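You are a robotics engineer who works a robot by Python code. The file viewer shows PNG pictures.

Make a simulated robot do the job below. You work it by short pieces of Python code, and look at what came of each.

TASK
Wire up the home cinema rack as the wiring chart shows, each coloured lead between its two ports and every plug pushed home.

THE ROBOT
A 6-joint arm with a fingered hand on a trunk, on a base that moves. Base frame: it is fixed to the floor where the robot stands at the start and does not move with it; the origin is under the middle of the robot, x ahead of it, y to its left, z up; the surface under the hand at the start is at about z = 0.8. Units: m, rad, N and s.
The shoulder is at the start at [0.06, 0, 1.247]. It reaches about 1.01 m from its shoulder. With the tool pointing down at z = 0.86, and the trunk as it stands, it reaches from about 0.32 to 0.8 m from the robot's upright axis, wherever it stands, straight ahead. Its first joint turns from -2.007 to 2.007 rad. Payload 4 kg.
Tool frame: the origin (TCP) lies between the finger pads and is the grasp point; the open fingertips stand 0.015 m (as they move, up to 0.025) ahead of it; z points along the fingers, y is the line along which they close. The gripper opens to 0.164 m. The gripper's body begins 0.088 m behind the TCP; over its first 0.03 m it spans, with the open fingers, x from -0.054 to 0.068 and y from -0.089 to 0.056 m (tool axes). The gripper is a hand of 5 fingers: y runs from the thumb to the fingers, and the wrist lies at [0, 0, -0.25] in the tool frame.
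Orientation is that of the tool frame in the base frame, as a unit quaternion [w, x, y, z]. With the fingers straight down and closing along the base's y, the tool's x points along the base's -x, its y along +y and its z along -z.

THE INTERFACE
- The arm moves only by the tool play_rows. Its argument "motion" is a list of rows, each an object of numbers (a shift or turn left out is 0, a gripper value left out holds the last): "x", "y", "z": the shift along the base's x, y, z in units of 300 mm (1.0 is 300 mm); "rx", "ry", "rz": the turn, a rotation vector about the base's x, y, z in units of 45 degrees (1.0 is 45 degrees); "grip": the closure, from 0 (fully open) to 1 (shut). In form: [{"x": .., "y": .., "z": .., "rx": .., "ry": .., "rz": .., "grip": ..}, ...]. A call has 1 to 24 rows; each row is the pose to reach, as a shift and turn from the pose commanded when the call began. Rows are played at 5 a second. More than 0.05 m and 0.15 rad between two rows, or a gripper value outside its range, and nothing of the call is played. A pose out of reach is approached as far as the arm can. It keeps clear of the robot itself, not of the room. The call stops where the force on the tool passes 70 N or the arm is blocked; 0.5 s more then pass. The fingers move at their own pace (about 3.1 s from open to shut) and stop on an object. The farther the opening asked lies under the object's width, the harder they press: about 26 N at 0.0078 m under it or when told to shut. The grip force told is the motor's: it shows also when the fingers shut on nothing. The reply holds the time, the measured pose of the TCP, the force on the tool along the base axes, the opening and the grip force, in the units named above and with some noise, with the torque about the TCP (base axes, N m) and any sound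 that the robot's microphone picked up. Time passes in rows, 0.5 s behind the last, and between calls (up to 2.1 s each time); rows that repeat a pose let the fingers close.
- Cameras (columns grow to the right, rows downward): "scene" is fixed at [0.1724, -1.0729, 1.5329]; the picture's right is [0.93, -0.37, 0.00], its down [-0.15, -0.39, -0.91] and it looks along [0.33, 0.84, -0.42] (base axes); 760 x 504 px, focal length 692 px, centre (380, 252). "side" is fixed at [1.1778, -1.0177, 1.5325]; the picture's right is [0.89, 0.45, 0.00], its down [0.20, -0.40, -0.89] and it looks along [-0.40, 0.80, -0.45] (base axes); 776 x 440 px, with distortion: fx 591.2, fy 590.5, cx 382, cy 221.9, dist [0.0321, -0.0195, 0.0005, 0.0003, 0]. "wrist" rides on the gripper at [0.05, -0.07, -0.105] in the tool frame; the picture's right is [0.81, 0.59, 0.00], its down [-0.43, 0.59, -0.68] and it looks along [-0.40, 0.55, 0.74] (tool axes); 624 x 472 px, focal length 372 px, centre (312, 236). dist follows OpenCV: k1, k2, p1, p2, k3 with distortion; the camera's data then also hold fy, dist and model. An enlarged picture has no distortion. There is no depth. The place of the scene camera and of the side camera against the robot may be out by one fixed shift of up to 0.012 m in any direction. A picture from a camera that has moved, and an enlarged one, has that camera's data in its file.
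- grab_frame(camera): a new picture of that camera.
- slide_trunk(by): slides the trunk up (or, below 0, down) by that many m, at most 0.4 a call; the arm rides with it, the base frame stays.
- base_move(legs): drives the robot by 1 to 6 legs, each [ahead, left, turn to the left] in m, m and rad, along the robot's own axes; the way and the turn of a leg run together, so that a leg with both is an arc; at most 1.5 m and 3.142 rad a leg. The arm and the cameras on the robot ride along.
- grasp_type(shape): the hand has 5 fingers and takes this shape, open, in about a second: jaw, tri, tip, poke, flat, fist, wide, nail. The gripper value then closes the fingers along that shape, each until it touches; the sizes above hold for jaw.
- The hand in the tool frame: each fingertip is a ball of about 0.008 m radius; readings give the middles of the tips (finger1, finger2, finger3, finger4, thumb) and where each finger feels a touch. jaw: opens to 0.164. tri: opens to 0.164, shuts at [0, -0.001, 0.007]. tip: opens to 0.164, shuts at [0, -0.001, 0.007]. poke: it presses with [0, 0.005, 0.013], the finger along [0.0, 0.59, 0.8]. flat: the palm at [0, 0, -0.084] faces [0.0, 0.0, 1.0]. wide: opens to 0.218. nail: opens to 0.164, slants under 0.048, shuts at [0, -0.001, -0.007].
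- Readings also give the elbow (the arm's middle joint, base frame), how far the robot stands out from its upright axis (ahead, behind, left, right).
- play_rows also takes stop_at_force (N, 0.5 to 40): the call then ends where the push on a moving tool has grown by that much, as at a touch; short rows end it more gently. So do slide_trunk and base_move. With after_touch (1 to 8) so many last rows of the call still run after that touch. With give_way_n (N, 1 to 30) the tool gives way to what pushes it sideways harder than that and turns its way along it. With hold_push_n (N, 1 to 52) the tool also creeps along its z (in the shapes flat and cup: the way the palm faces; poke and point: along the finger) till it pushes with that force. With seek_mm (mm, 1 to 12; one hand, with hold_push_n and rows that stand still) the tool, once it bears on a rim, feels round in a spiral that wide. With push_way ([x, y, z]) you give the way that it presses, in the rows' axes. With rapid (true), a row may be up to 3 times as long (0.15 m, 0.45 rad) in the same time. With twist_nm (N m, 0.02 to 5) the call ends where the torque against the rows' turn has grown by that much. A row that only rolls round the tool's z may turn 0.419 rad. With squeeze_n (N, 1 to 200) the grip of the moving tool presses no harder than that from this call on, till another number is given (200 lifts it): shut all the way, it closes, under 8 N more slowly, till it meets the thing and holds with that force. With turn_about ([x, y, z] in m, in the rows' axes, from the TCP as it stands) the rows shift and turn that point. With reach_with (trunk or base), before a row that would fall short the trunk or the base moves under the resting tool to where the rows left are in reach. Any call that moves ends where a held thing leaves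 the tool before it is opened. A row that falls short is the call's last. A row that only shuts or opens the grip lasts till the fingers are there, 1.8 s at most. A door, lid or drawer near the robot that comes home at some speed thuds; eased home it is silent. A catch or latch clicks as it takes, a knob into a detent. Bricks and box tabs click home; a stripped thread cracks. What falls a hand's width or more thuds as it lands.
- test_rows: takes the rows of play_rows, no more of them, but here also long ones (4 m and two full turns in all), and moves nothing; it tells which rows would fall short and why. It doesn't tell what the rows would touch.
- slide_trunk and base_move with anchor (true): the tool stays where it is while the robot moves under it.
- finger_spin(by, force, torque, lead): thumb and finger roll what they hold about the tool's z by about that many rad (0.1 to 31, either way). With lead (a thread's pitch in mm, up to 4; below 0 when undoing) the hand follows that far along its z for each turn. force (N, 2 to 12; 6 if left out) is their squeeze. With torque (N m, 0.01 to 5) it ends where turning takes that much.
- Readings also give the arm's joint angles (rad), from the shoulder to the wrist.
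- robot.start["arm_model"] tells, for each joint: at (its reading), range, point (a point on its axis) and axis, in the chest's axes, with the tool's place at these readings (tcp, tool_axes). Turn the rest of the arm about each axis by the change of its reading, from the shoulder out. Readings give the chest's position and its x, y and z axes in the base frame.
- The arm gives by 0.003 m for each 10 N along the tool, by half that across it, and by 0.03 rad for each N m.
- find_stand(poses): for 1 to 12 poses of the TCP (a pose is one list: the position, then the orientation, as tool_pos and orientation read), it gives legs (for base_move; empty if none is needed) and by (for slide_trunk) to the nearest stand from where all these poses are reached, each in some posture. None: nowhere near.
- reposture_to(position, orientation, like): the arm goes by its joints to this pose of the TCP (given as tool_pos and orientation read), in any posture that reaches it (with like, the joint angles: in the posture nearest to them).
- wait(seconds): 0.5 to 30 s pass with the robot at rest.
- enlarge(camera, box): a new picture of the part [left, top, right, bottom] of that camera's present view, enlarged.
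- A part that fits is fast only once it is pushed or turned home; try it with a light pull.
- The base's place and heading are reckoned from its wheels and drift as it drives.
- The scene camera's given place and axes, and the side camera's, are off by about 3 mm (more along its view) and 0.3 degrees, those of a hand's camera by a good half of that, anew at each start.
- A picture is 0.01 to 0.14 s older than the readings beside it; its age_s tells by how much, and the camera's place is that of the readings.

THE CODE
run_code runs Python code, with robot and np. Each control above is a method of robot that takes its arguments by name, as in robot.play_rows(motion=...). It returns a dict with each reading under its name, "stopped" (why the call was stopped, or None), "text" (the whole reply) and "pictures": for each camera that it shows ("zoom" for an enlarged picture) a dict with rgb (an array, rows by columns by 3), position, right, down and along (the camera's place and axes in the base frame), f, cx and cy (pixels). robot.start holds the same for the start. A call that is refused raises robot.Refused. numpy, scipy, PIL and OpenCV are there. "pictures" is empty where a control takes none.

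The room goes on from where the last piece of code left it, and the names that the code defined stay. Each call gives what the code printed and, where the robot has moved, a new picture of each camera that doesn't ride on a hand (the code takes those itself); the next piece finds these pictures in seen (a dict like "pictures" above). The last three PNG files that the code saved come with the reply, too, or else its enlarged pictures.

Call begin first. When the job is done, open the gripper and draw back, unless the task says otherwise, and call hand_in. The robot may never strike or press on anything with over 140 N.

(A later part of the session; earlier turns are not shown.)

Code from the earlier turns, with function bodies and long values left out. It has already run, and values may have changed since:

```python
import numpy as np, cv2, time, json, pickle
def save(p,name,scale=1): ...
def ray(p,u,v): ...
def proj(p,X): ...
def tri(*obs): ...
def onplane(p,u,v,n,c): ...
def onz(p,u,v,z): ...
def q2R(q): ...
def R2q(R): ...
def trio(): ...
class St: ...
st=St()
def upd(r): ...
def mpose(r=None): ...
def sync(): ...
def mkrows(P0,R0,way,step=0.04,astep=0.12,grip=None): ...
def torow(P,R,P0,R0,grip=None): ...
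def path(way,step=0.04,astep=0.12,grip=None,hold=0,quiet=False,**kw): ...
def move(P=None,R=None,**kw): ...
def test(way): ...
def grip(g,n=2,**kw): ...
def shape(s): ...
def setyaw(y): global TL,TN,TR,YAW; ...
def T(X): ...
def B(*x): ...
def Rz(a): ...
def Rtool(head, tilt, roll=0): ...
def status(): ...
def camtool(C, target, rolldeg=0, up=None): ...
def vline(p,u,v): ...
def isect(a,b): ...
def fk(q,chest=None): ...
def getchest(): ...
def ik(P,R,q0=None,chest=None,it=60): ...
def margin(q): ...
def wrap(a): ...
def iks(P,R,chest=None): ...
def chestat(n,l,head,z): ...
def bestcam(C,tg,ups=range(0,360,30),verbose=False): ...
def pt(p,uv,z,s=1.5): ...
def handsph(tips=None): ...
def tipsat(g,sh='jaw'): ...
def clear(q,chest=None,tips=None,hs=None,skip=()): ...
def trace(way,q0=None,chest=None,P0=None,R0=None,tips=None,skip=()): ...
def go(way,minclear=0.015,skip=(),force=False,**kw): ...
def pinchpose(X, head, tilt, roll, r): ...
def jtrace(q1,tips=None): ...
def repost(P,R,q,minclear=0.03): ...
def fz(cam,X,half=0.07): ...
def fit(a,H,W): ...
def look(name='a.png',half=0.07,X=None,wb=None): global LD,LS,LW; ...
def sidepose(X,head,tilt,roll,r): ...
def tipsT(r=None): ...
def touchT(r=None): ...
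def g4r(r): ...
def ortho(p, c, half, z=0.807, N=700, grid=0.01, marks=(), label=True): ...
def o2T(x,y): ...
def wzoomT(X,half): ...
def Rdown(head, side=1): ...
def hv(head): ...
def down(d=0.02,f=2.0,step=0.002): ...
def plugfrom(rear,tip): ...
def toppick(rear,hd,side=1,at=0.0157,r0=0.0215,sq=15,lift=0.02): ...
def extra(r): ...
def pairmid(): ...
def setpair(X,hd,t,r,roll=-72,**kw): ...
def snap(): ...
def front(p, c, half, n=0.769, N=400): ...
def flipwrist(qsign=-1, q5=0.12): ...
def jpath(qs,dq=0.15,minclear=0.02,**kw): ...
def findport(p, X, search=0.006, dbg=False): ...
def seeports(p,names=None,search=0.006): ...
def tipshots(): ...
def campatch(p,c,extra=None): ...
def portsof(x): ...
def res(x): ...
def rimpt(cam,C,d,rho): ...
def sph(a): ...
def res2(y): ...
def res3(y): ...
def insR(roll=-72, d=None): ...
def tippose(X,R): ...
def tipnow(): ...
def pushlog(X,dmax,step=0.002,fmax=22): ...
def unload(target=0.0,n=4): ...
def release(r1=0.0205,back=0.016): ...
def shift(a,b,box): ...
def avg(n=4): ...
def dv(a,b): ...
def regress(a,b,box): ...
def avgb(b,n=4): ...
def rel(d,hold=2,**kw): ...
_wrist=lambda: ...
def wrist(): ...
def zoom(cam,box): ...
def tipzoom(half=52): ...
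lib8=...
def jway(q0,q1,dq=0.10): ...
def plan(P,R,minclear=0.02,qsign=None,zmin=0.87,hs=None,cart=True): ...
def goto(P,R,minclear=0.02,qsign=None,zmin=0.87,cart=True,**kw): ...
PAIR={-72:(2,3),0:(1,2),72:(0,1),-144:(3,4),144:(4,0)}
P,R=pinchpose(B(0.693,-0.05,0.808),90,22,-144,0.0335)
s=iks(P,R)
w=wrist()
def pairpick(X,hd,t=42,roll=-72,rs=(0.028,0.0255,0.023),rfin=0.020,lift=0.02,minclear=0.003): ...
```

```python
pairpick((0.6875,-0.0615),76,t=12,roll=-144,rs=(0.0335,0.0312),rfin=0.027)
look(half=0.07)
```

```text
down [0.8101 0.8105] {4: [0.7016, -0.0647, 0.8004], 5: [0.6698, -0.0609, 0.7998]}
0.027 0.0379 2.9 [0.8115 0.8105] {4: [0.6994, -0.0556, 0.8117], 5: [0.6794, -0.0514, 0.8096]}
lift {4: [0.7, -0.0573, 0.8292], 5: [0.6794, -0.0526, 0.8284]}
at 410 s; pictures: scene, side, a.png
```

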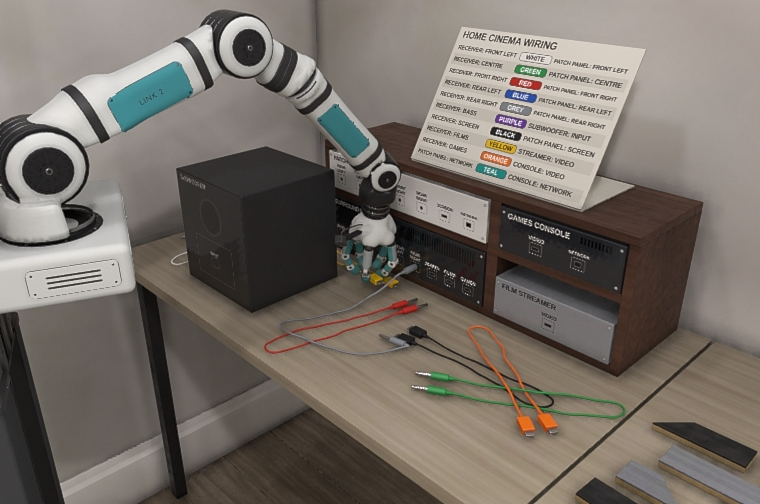

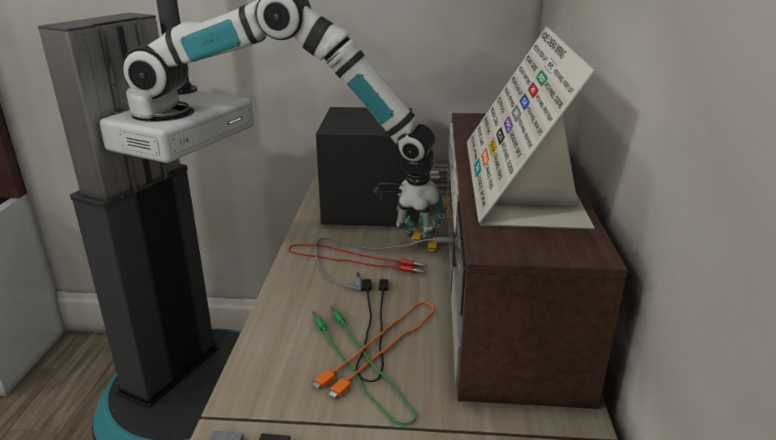

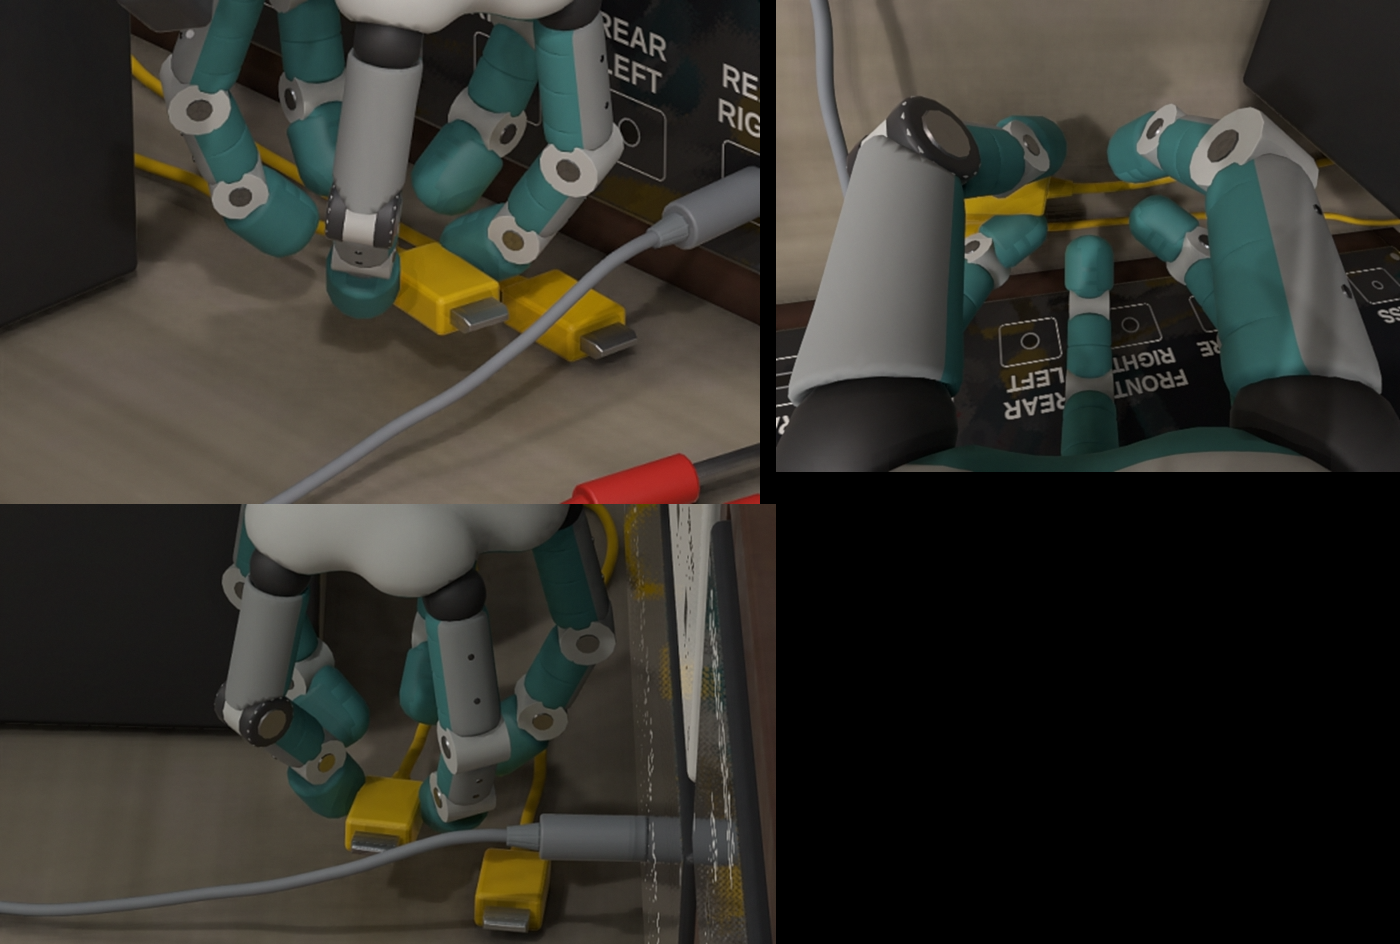

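```python
go([(st.P+B(-0.01,0,0.08),st.R),(B(0.57,-0.10,1.02),st.R)],step=0.02,minclear=0.008); print(touchT())
goto(B(0.52,-0.14,1.16),Rtool(90,12,-144),qsign=1,step=0.025,astep=0.1); status(); print(touchT())
s1=robot.grab_frame(camera='scene')['pictures']['scene']; save(s1,'a.png')
way=[(B(0.46,-0.35,1.18),Rtool(110,12,-144)),(B(0.42,-0.58,1.08),Rtool(130,12,-144))]; print(trace(way))
go(way,step=0.02,hold=2); print(touchT())
```

```text
{4: [0.5766, -0.1242, 1.0095], 5: [0.5559, -0.1182, 1.0079]}
T [ 0.5186 -0.1407  1.1606] q [-0.053, 0.121, 0.987, 0.091] F [0.5, 0.7, 0.1] open 0.0373 gf 1.0 J [-0.03, 0.229, 0.0, 1.834, 0.215, 1.164, -1.391] base [0.0003, -0.0001, 0.005] trunk [-0.755, 0.235]
{4: [0.53, -0.1597, 1.1505], 5: [0.509, -0.1596, 1.1492]}
{'q': array([ 0.6 ,  0.98,  0.  ,  0.85, -0.02,  1.52, -2.62]), 'margin': -0.11, 'maxstep': 0.09, 'err': 0.0, 'clear': {}}
Traceback (most recent call last):
  File "code71", line 6, in <module>
    go(way,step=0.02,hold=2); print(touchT())
    ~~^^^^^^^^^^^^^^^^^^^^^^
Exception: bad path {'q': array([ 0.6 ,  0.98,  0.  ,  0.85, -0.02,  1.52, -2.62]), 'margin': -0.11, 'maxstep': 0.09, 'err': 0.0, 'clear': {}}
at 424 s; pictures: scene, side, a.png
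```

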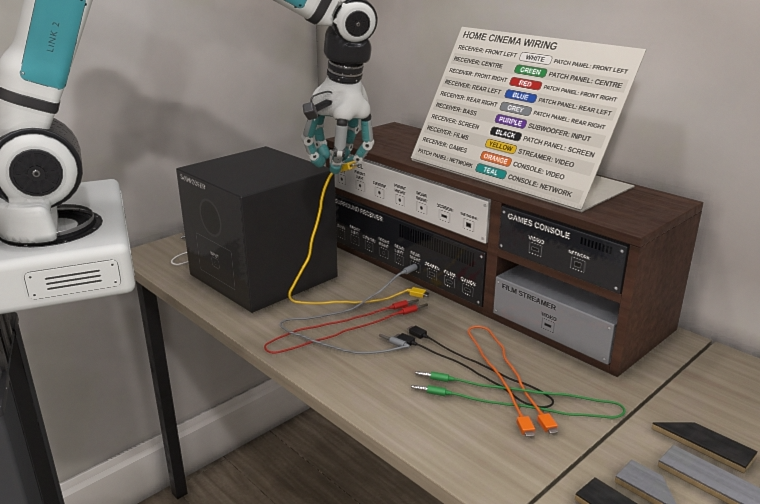

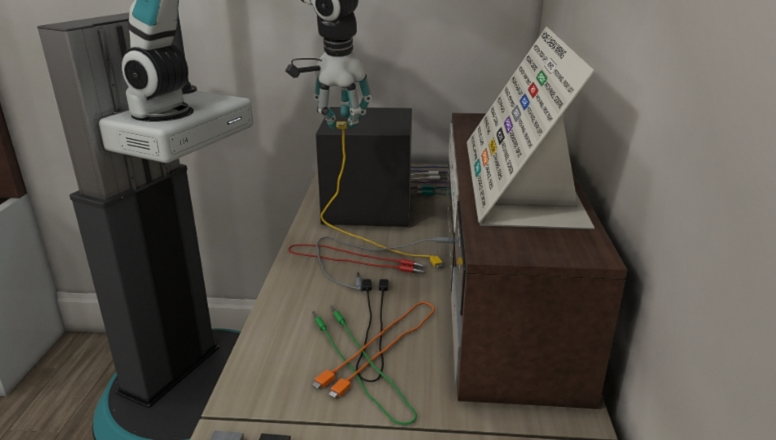

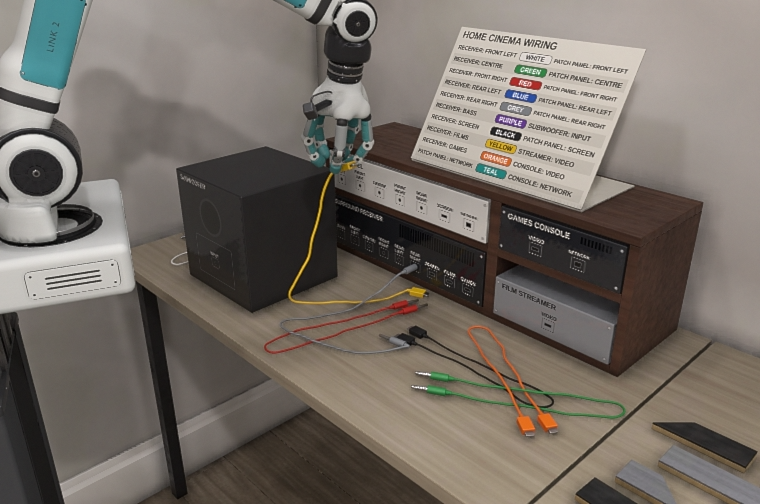

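```python
go([(B(0.47,-0.05,1.17),Rtool(90,8,-144))],step=0.02)
r=upd(robot.slide_trunk(by=0.19)); sync(); status(); print(touchT())
look(half=0.15,X=B(0.58,-0.1,0.85))
```

```text
T [ 0.4688 -0.0496  1.3588] q [-0.036, 0.121, 0.99, 0.062] F [-0.4, 0.2, -0.9] open 0.038 gf 0.8 J [-0.227, 0.017, 0.0, 2.058, 0.161, 1.096, -1.176] base [0.0003, -0.0001, 0.005] trunk [-0.945, 0.045]
{4: [0.4795, -0.0688, 1.3493], 5: [0.4589, -0.0713, 1.3491]}
at 429 s; pictures: scene, side, a.png
```

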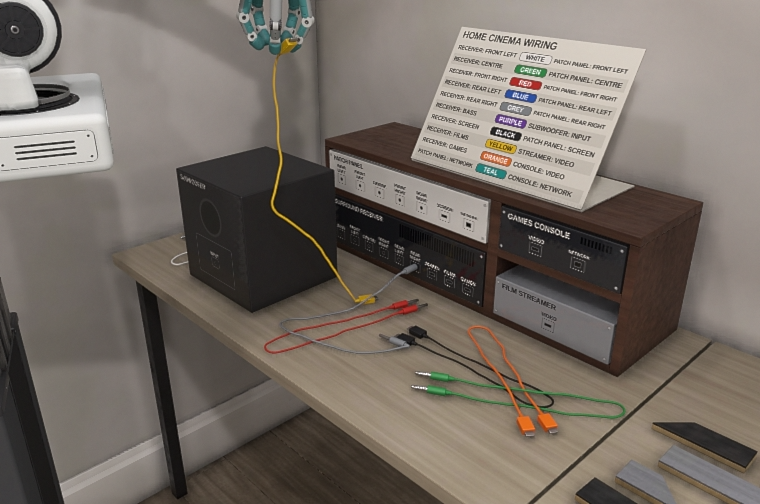

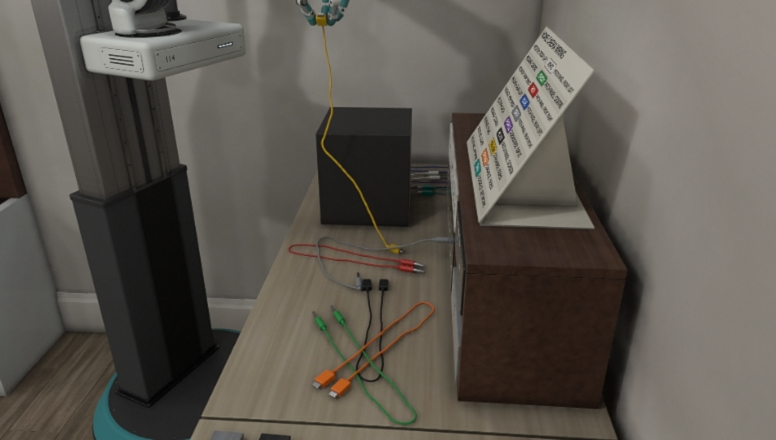

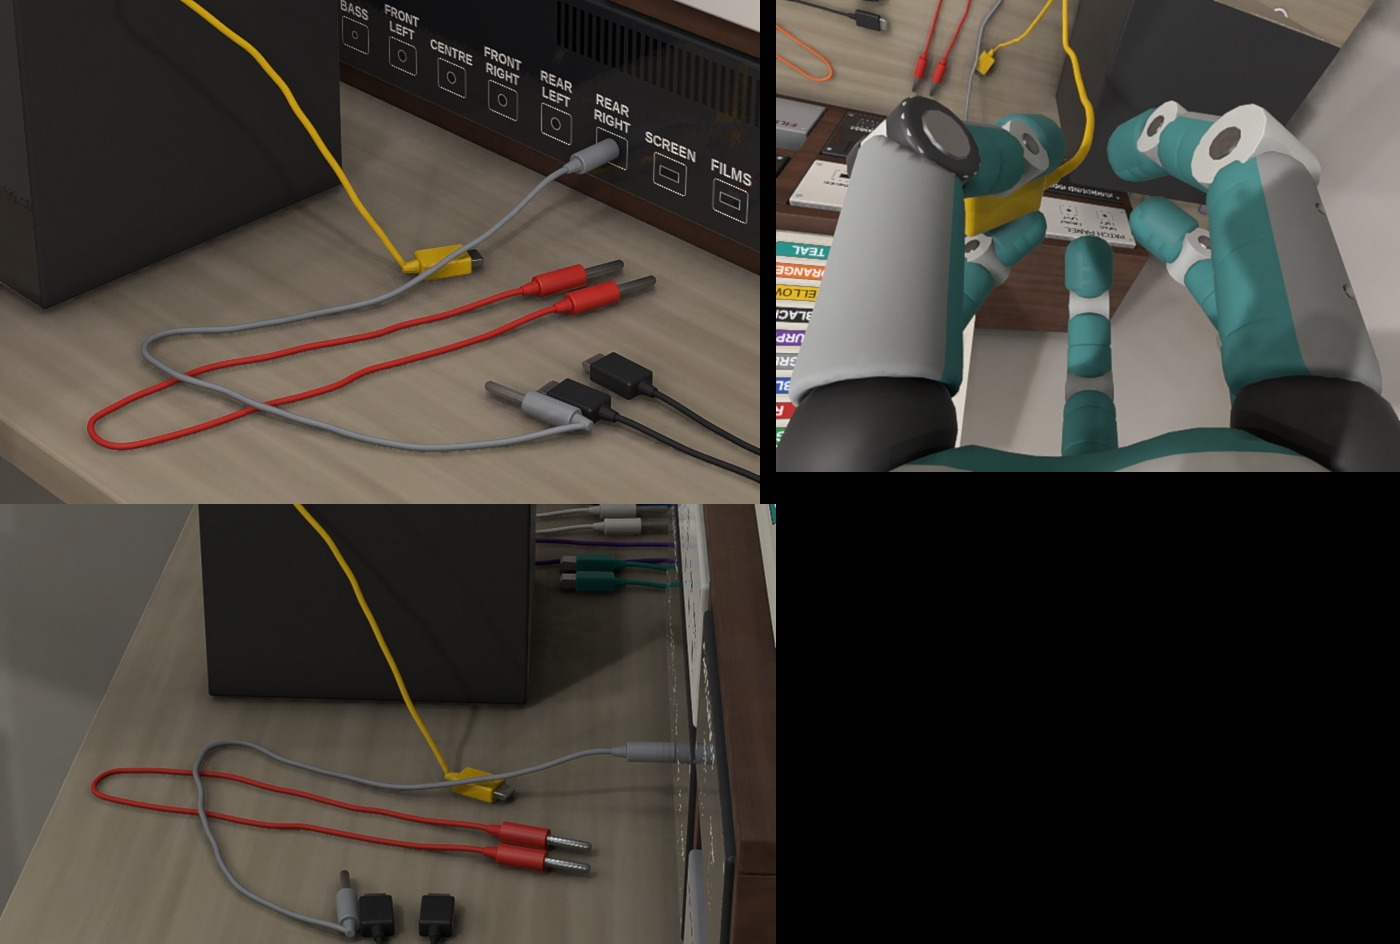

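```python
go([(B(0.42,0.0,1.40),Rtool(90,5,-144))],step=0.015,hold=3); print(touchT())
save(fz('scene',B(0.52,-0.1,0.85),0.15),'a.png')
way=[(B(0.41,-0.15,1.42),Rtool(95,3,-144)),(B(0.42,-0.36,1.36),Rtool(100,-8,-144))]; print(trace(way))
go(way,step=0.015,hold=3); print(touchT())
```

```text
{4: [0.4305, -0.0203, 1.392], 5: [0.4094, -0.0218, 1.3923]}
{'q': array([ 0.32,  0.16,  0.  ,  1.89, -0.11,  0.99, -1.76]), 'margin': 0.14, 'maxstep': 0.06, 'err': 0.0, 'clear': {}}
{4: [0.4353, -0.3816, 1.3557], 5: [0.415, -0.3868, 1.3571]}
at 440 s; pictures: scene, side, a.png
```

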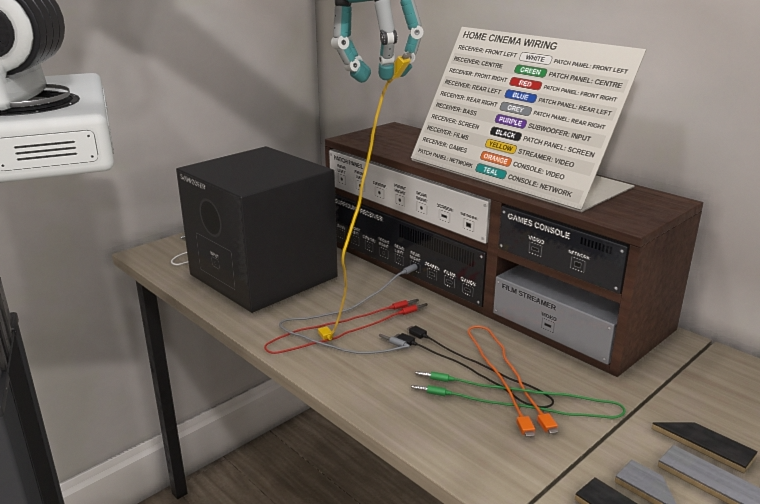

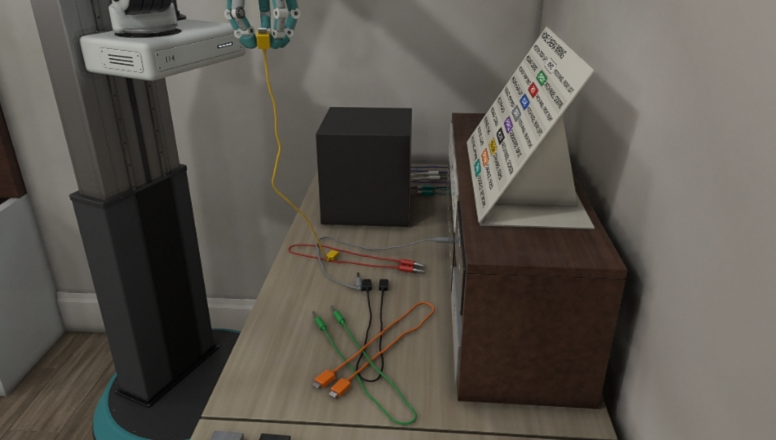

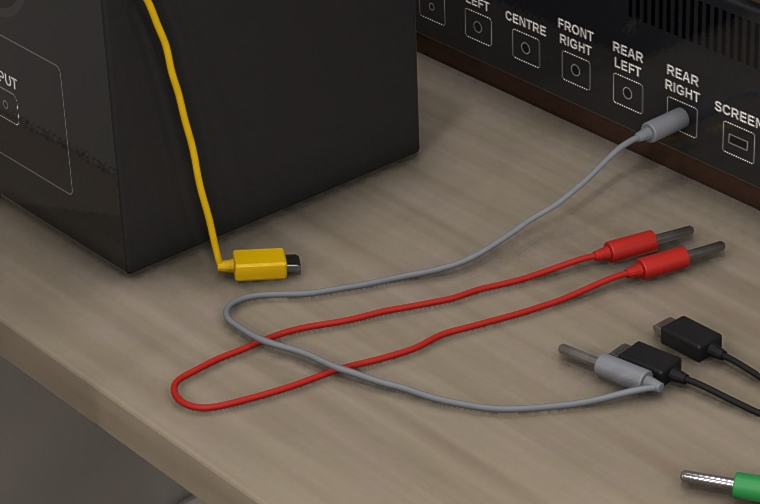

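```python
go([(B(0.45,-0.52,1.30),Rtool(110,-8,-144))],step=0.015,hold=1)
r=upd(robot.slide_trunk(by=-0.19)); sync(); print(touchT())
way=[(B(0.46,-0.55,1.0),Rtool(110,0,-144)),(B(0.44,-0.56,0.88),Rtool(110,12,-144))]; print(trace(way))
go(way,step=0.015,hold=3); print(touchT()); look(half=0.15)
```

```text
{4: [0.4669, -0.5364, 1.1067], 5: [0.4482, -0.5466, 1.1071]}
{'q': array([ 0.58,  1.23,  0.  ,  0.9 ,  0.05,  1.21, -2.28]), 'margin': 0.21, 'maxstep': 0.07, 'err': 0.0, 'clear': {}}
{4: [0.4571, -0.575, 0.868], 5: [0.4375, -0.5836, 0.8668]}
at 452 s; pictures: scene, side, a.png
```

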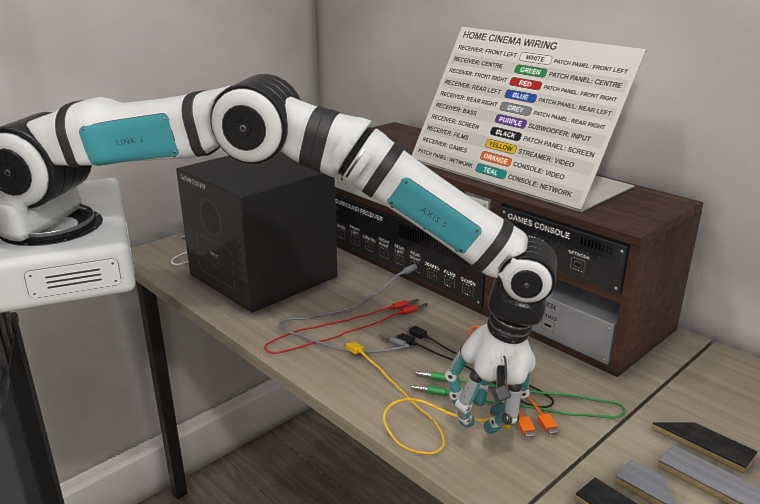

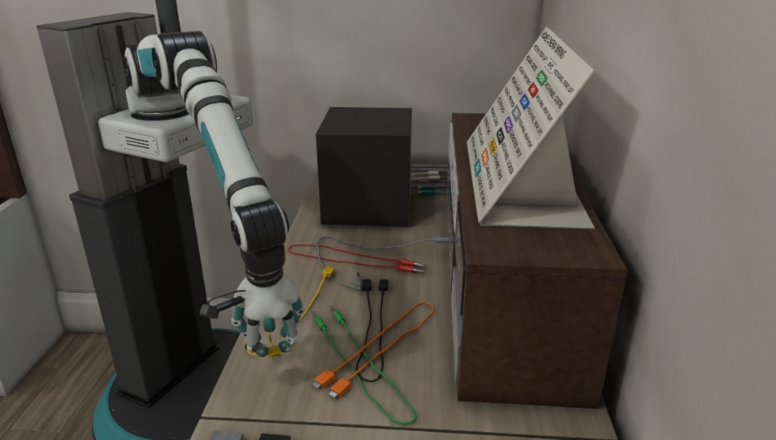

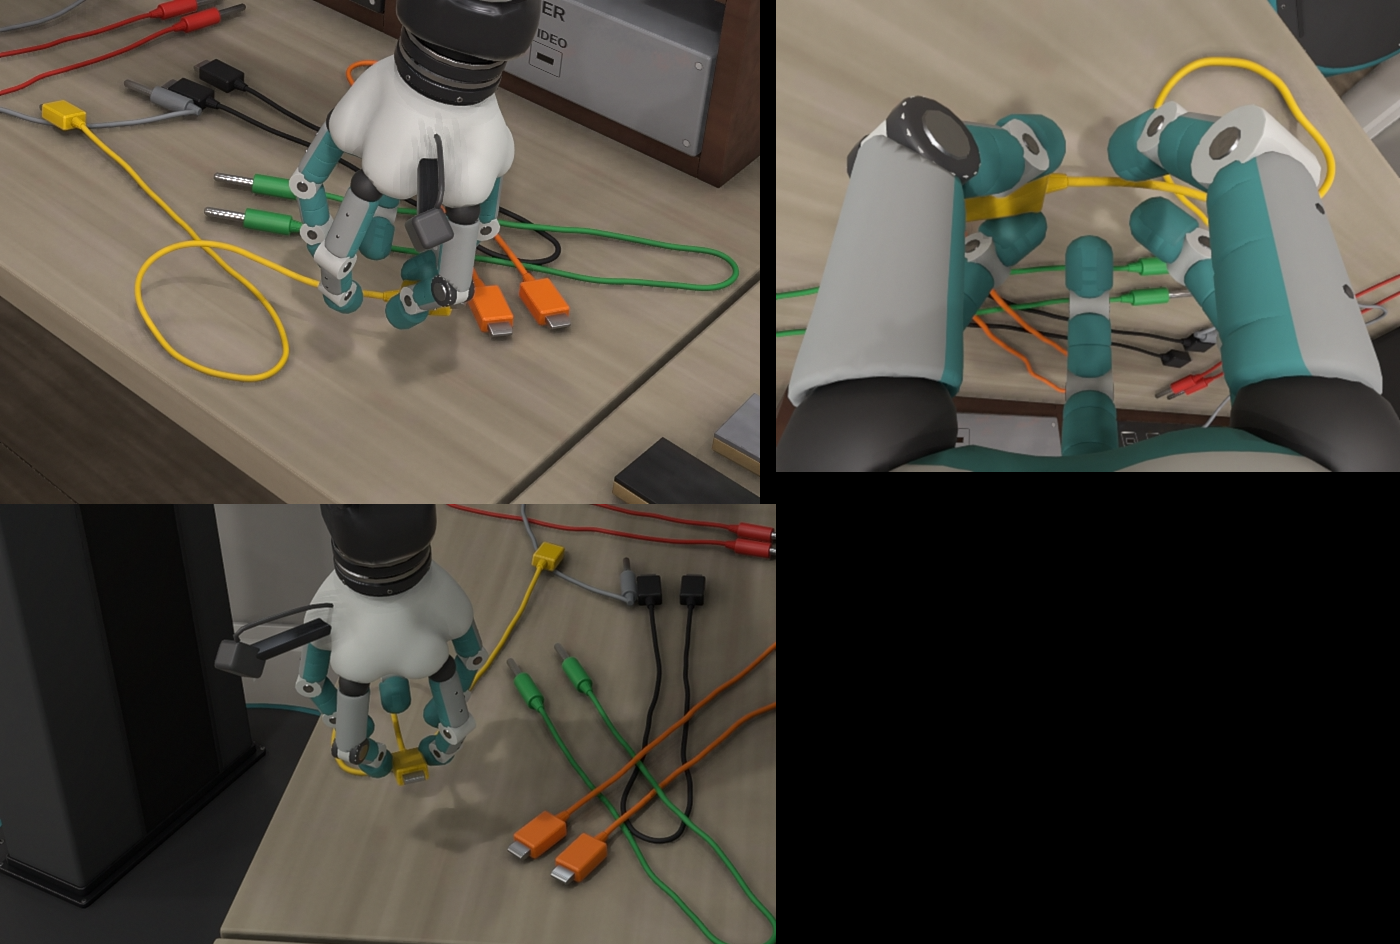

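```python
go([(B(0.445,-0.545,0.84),Rtool(125,12,-144))],step=0.01,minclear=0.005)
r=down(0.03,1.5,0.002); print(tipsT()[:,2])
grip(g4r(0.035),3); move(st.P+[0,0,0.07],step=0.01)
X=np.array([0.455,-0.56,0.808])
for roll in [-72,0,72]:
    P,R=pinchpose(B(X),-55,35,roll,0.0335); print(roll,iks(P,R))
print(iks(B(0.34,-0.42,0.81),Rtool(0,60,-72)),iks(B(0.73,-0.462,0.86),Rtool(0,62,-72)))
```

```text
[0.8182 0.821  0.8169 0.8119 0.8104]
-72 [(0.93, array([ 0.54,  1.03,  0.  ,  1.64,  0.15, -0.14,  1.76])), (-0.13, array([ 0.54,  1.03,  0.  ,  1.64, -2.99,  0.14, -1.38]))]
0 [(-0.02, array([ 0.54,  1.03,  0.  ,  1.64,  0.15, -0.14,  3.02])), (-0.13, array([ 0.54,  1.03,  0.  ,  1.64, -2.99,  0.14, -0.12]))]
72 [(0.93, array([ 0.54,  1.03,  0.  ,  1.64,  0.15, -0.14, -2.01])), (-0.13, array([ 0.54,  1.03,  0.  ,  1.64, -2.99,  0.14,  1.13]))]
[(0.37, array([ 1.02,  1.15,  0.  ,  1.93, -1.44, -1.04,  1.95])), (0.37, array([ 1.02,  1.15,  0.  ,  1.93,  1.71,  1.04, -1.19]))] [(0.71, array([ 0.38,  1.33,  0.  ,  1.16,  1.91,  0.71, -0.55])), (0.41, array([ 0.38,  1.33,  0.  ,  1.16, -1.23, -0.71,  2.59]))]
at 461 s; pictures: scene, side
```

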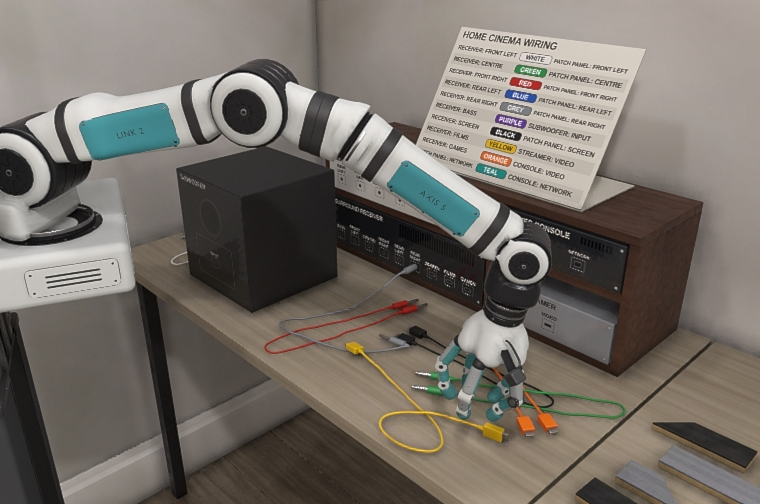

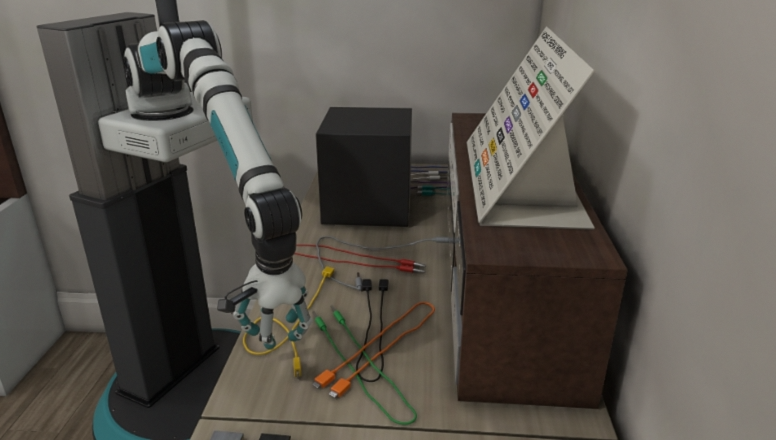

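```python
look(half=0.06,X=B(0.45,-0.57,0.81))
```

```text
at 461 s; pictures: a.png
```

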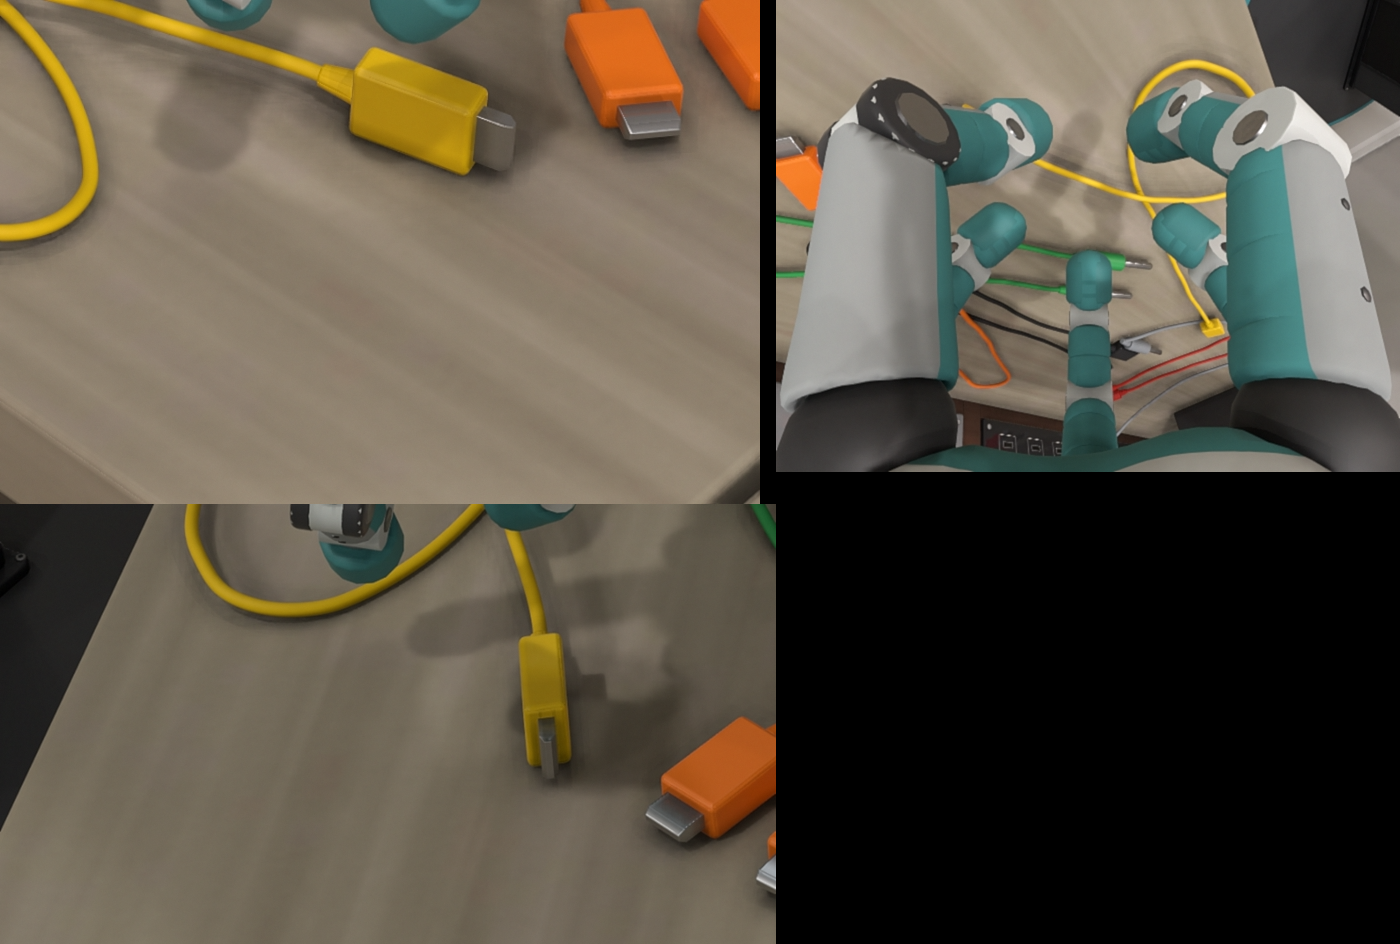

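```python
for a,b in [((335,81),(538,632-504)),((512,141),(549,752-504))]:
    X_,e=tri((LS,*a),(LD,*b)); print(T(X_),e)
save(ortho(fz('scene',B(0.45,-0.5,0.81),0.12),(0.45,-0.5),0.14,z=0.803,grid=0.02),'a.png')
```

```text
[ 0.4748 -0.5364  0.8125] [0.0003, 0.0003]
[ 0.4878 -0.5818  0.8116] [0.0013, 0.0013]
at 461 s; pictures: a.png
```

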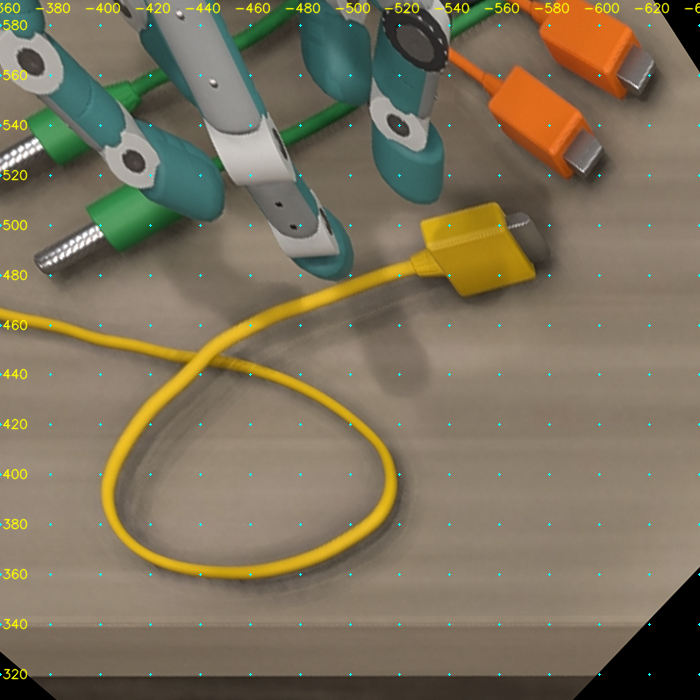

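```python
shape('poke'); print(st.r['fingertips'])
R=Rtool(120,0,-144)
def pokeP(X,R): return B(X)-R@np.array(st.r['fingertips'][4])
go([(pokeP((0.462,-0.568,0.86),R),R),(pokeP((0.462,-0.568,0.8215),R),R)],step=0.01,minclear=0.004,hold=1)
r=move(st.P+B(hv(17))*0.02,step=0.002,stop_at_force=4); move(st.P+[0,0,0.07],step=0.02)
look(half=0.08,X=B(0.47,-0.55,0.81))
```

```text
[[0.0239, -0.0079, -0.0297], [0.0145, 0.0205, -0.0314], [-0.0142, 0.0201, -0.0285], [-0.0225, -0.0073, -0.029], [0.0004, 0.0023, 0.0044]]
at 468 s; pictures: scene, side, a.png
```

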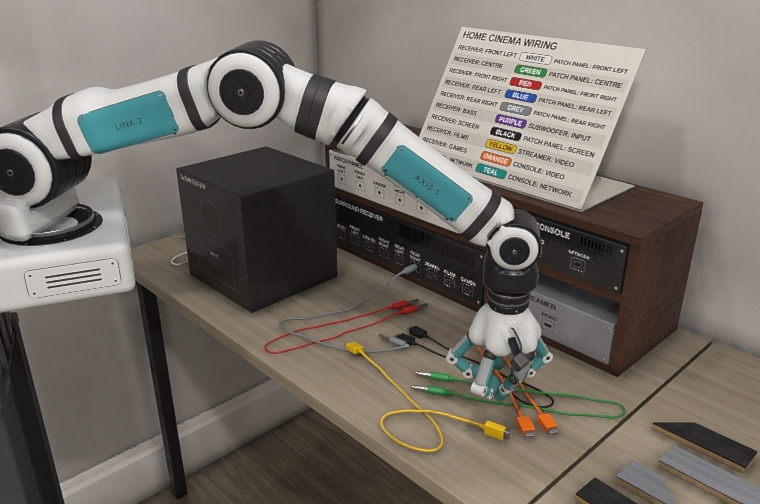

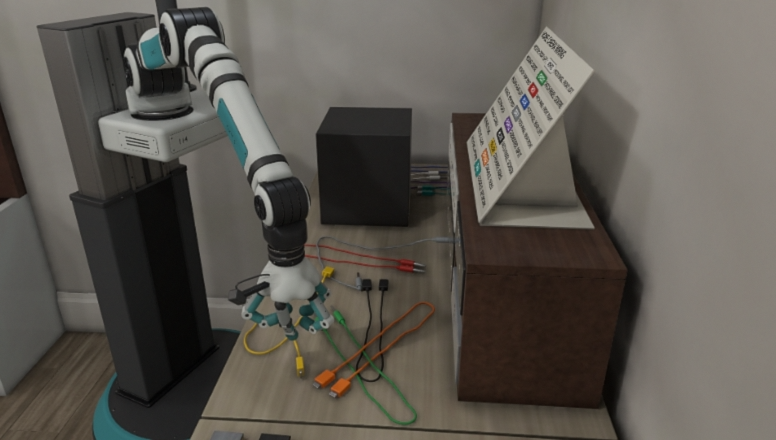

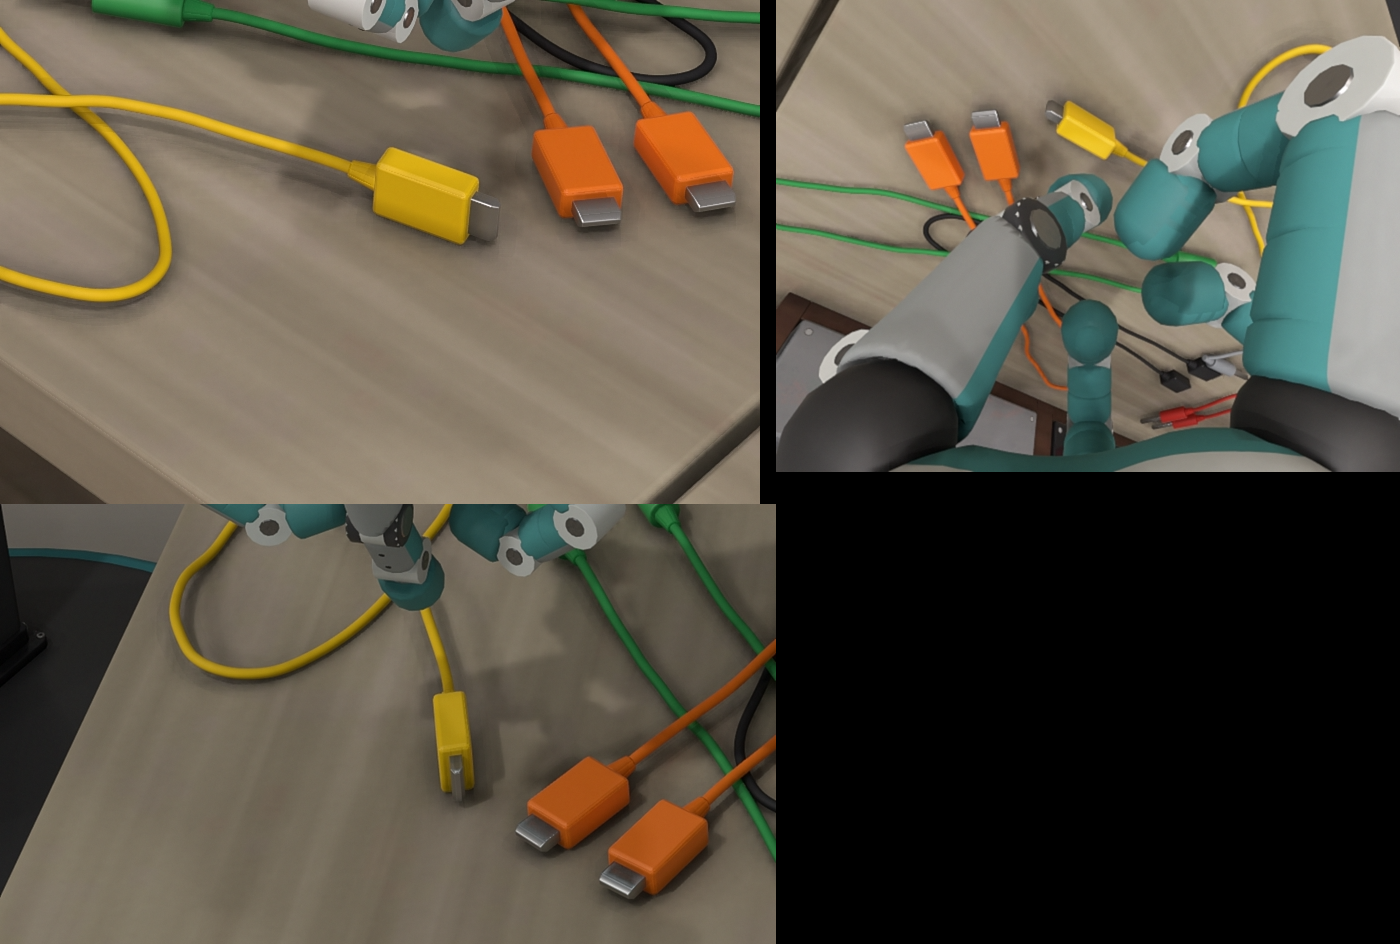

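```python
def viewplug(X,hd,t=35,roll=-72,qsign=-1,zt=0.811,h=0.075,half=0.05):
    # hover behind the plug with the hand open and make a top view
    if st.r['shape']!='jaw': shape('jaw')
    P,R=pinchpose(B(X[0],X[1],0.808+h)-B(hv(hd))*0.03,hd,t,roll,0.033)
    if st.r['opening']<0.10: grip(0.3,2,squeeze_n=200)
    goto(P,R,qsign=qsign,minclear=0.012,hold=2); global LW
    LW=wzoomT((X[0],X[1],zt),half*1.3); save(ortho(LW,X,half,z=zt),'a.png')
move(st.P+[0,0,0.04]); shape('jaw')
viewplug((0.475,-0.215),85); status()
```

```text
T [ 0.4743 -0.2266  0.9029] q [-0.268, 0.68, 0.668, 0.141] F [-0.1, -0.9, 0.7] open 0.1636 gf 0.0 J [0.326, 0.846, 0.0, 1.754, -2.553, -1.012, 2.396] base [0.0003, -0.0001, 0.005] trunk [-0.758, 0.232]
at 481 s; pictures: scene, side, a.png
```

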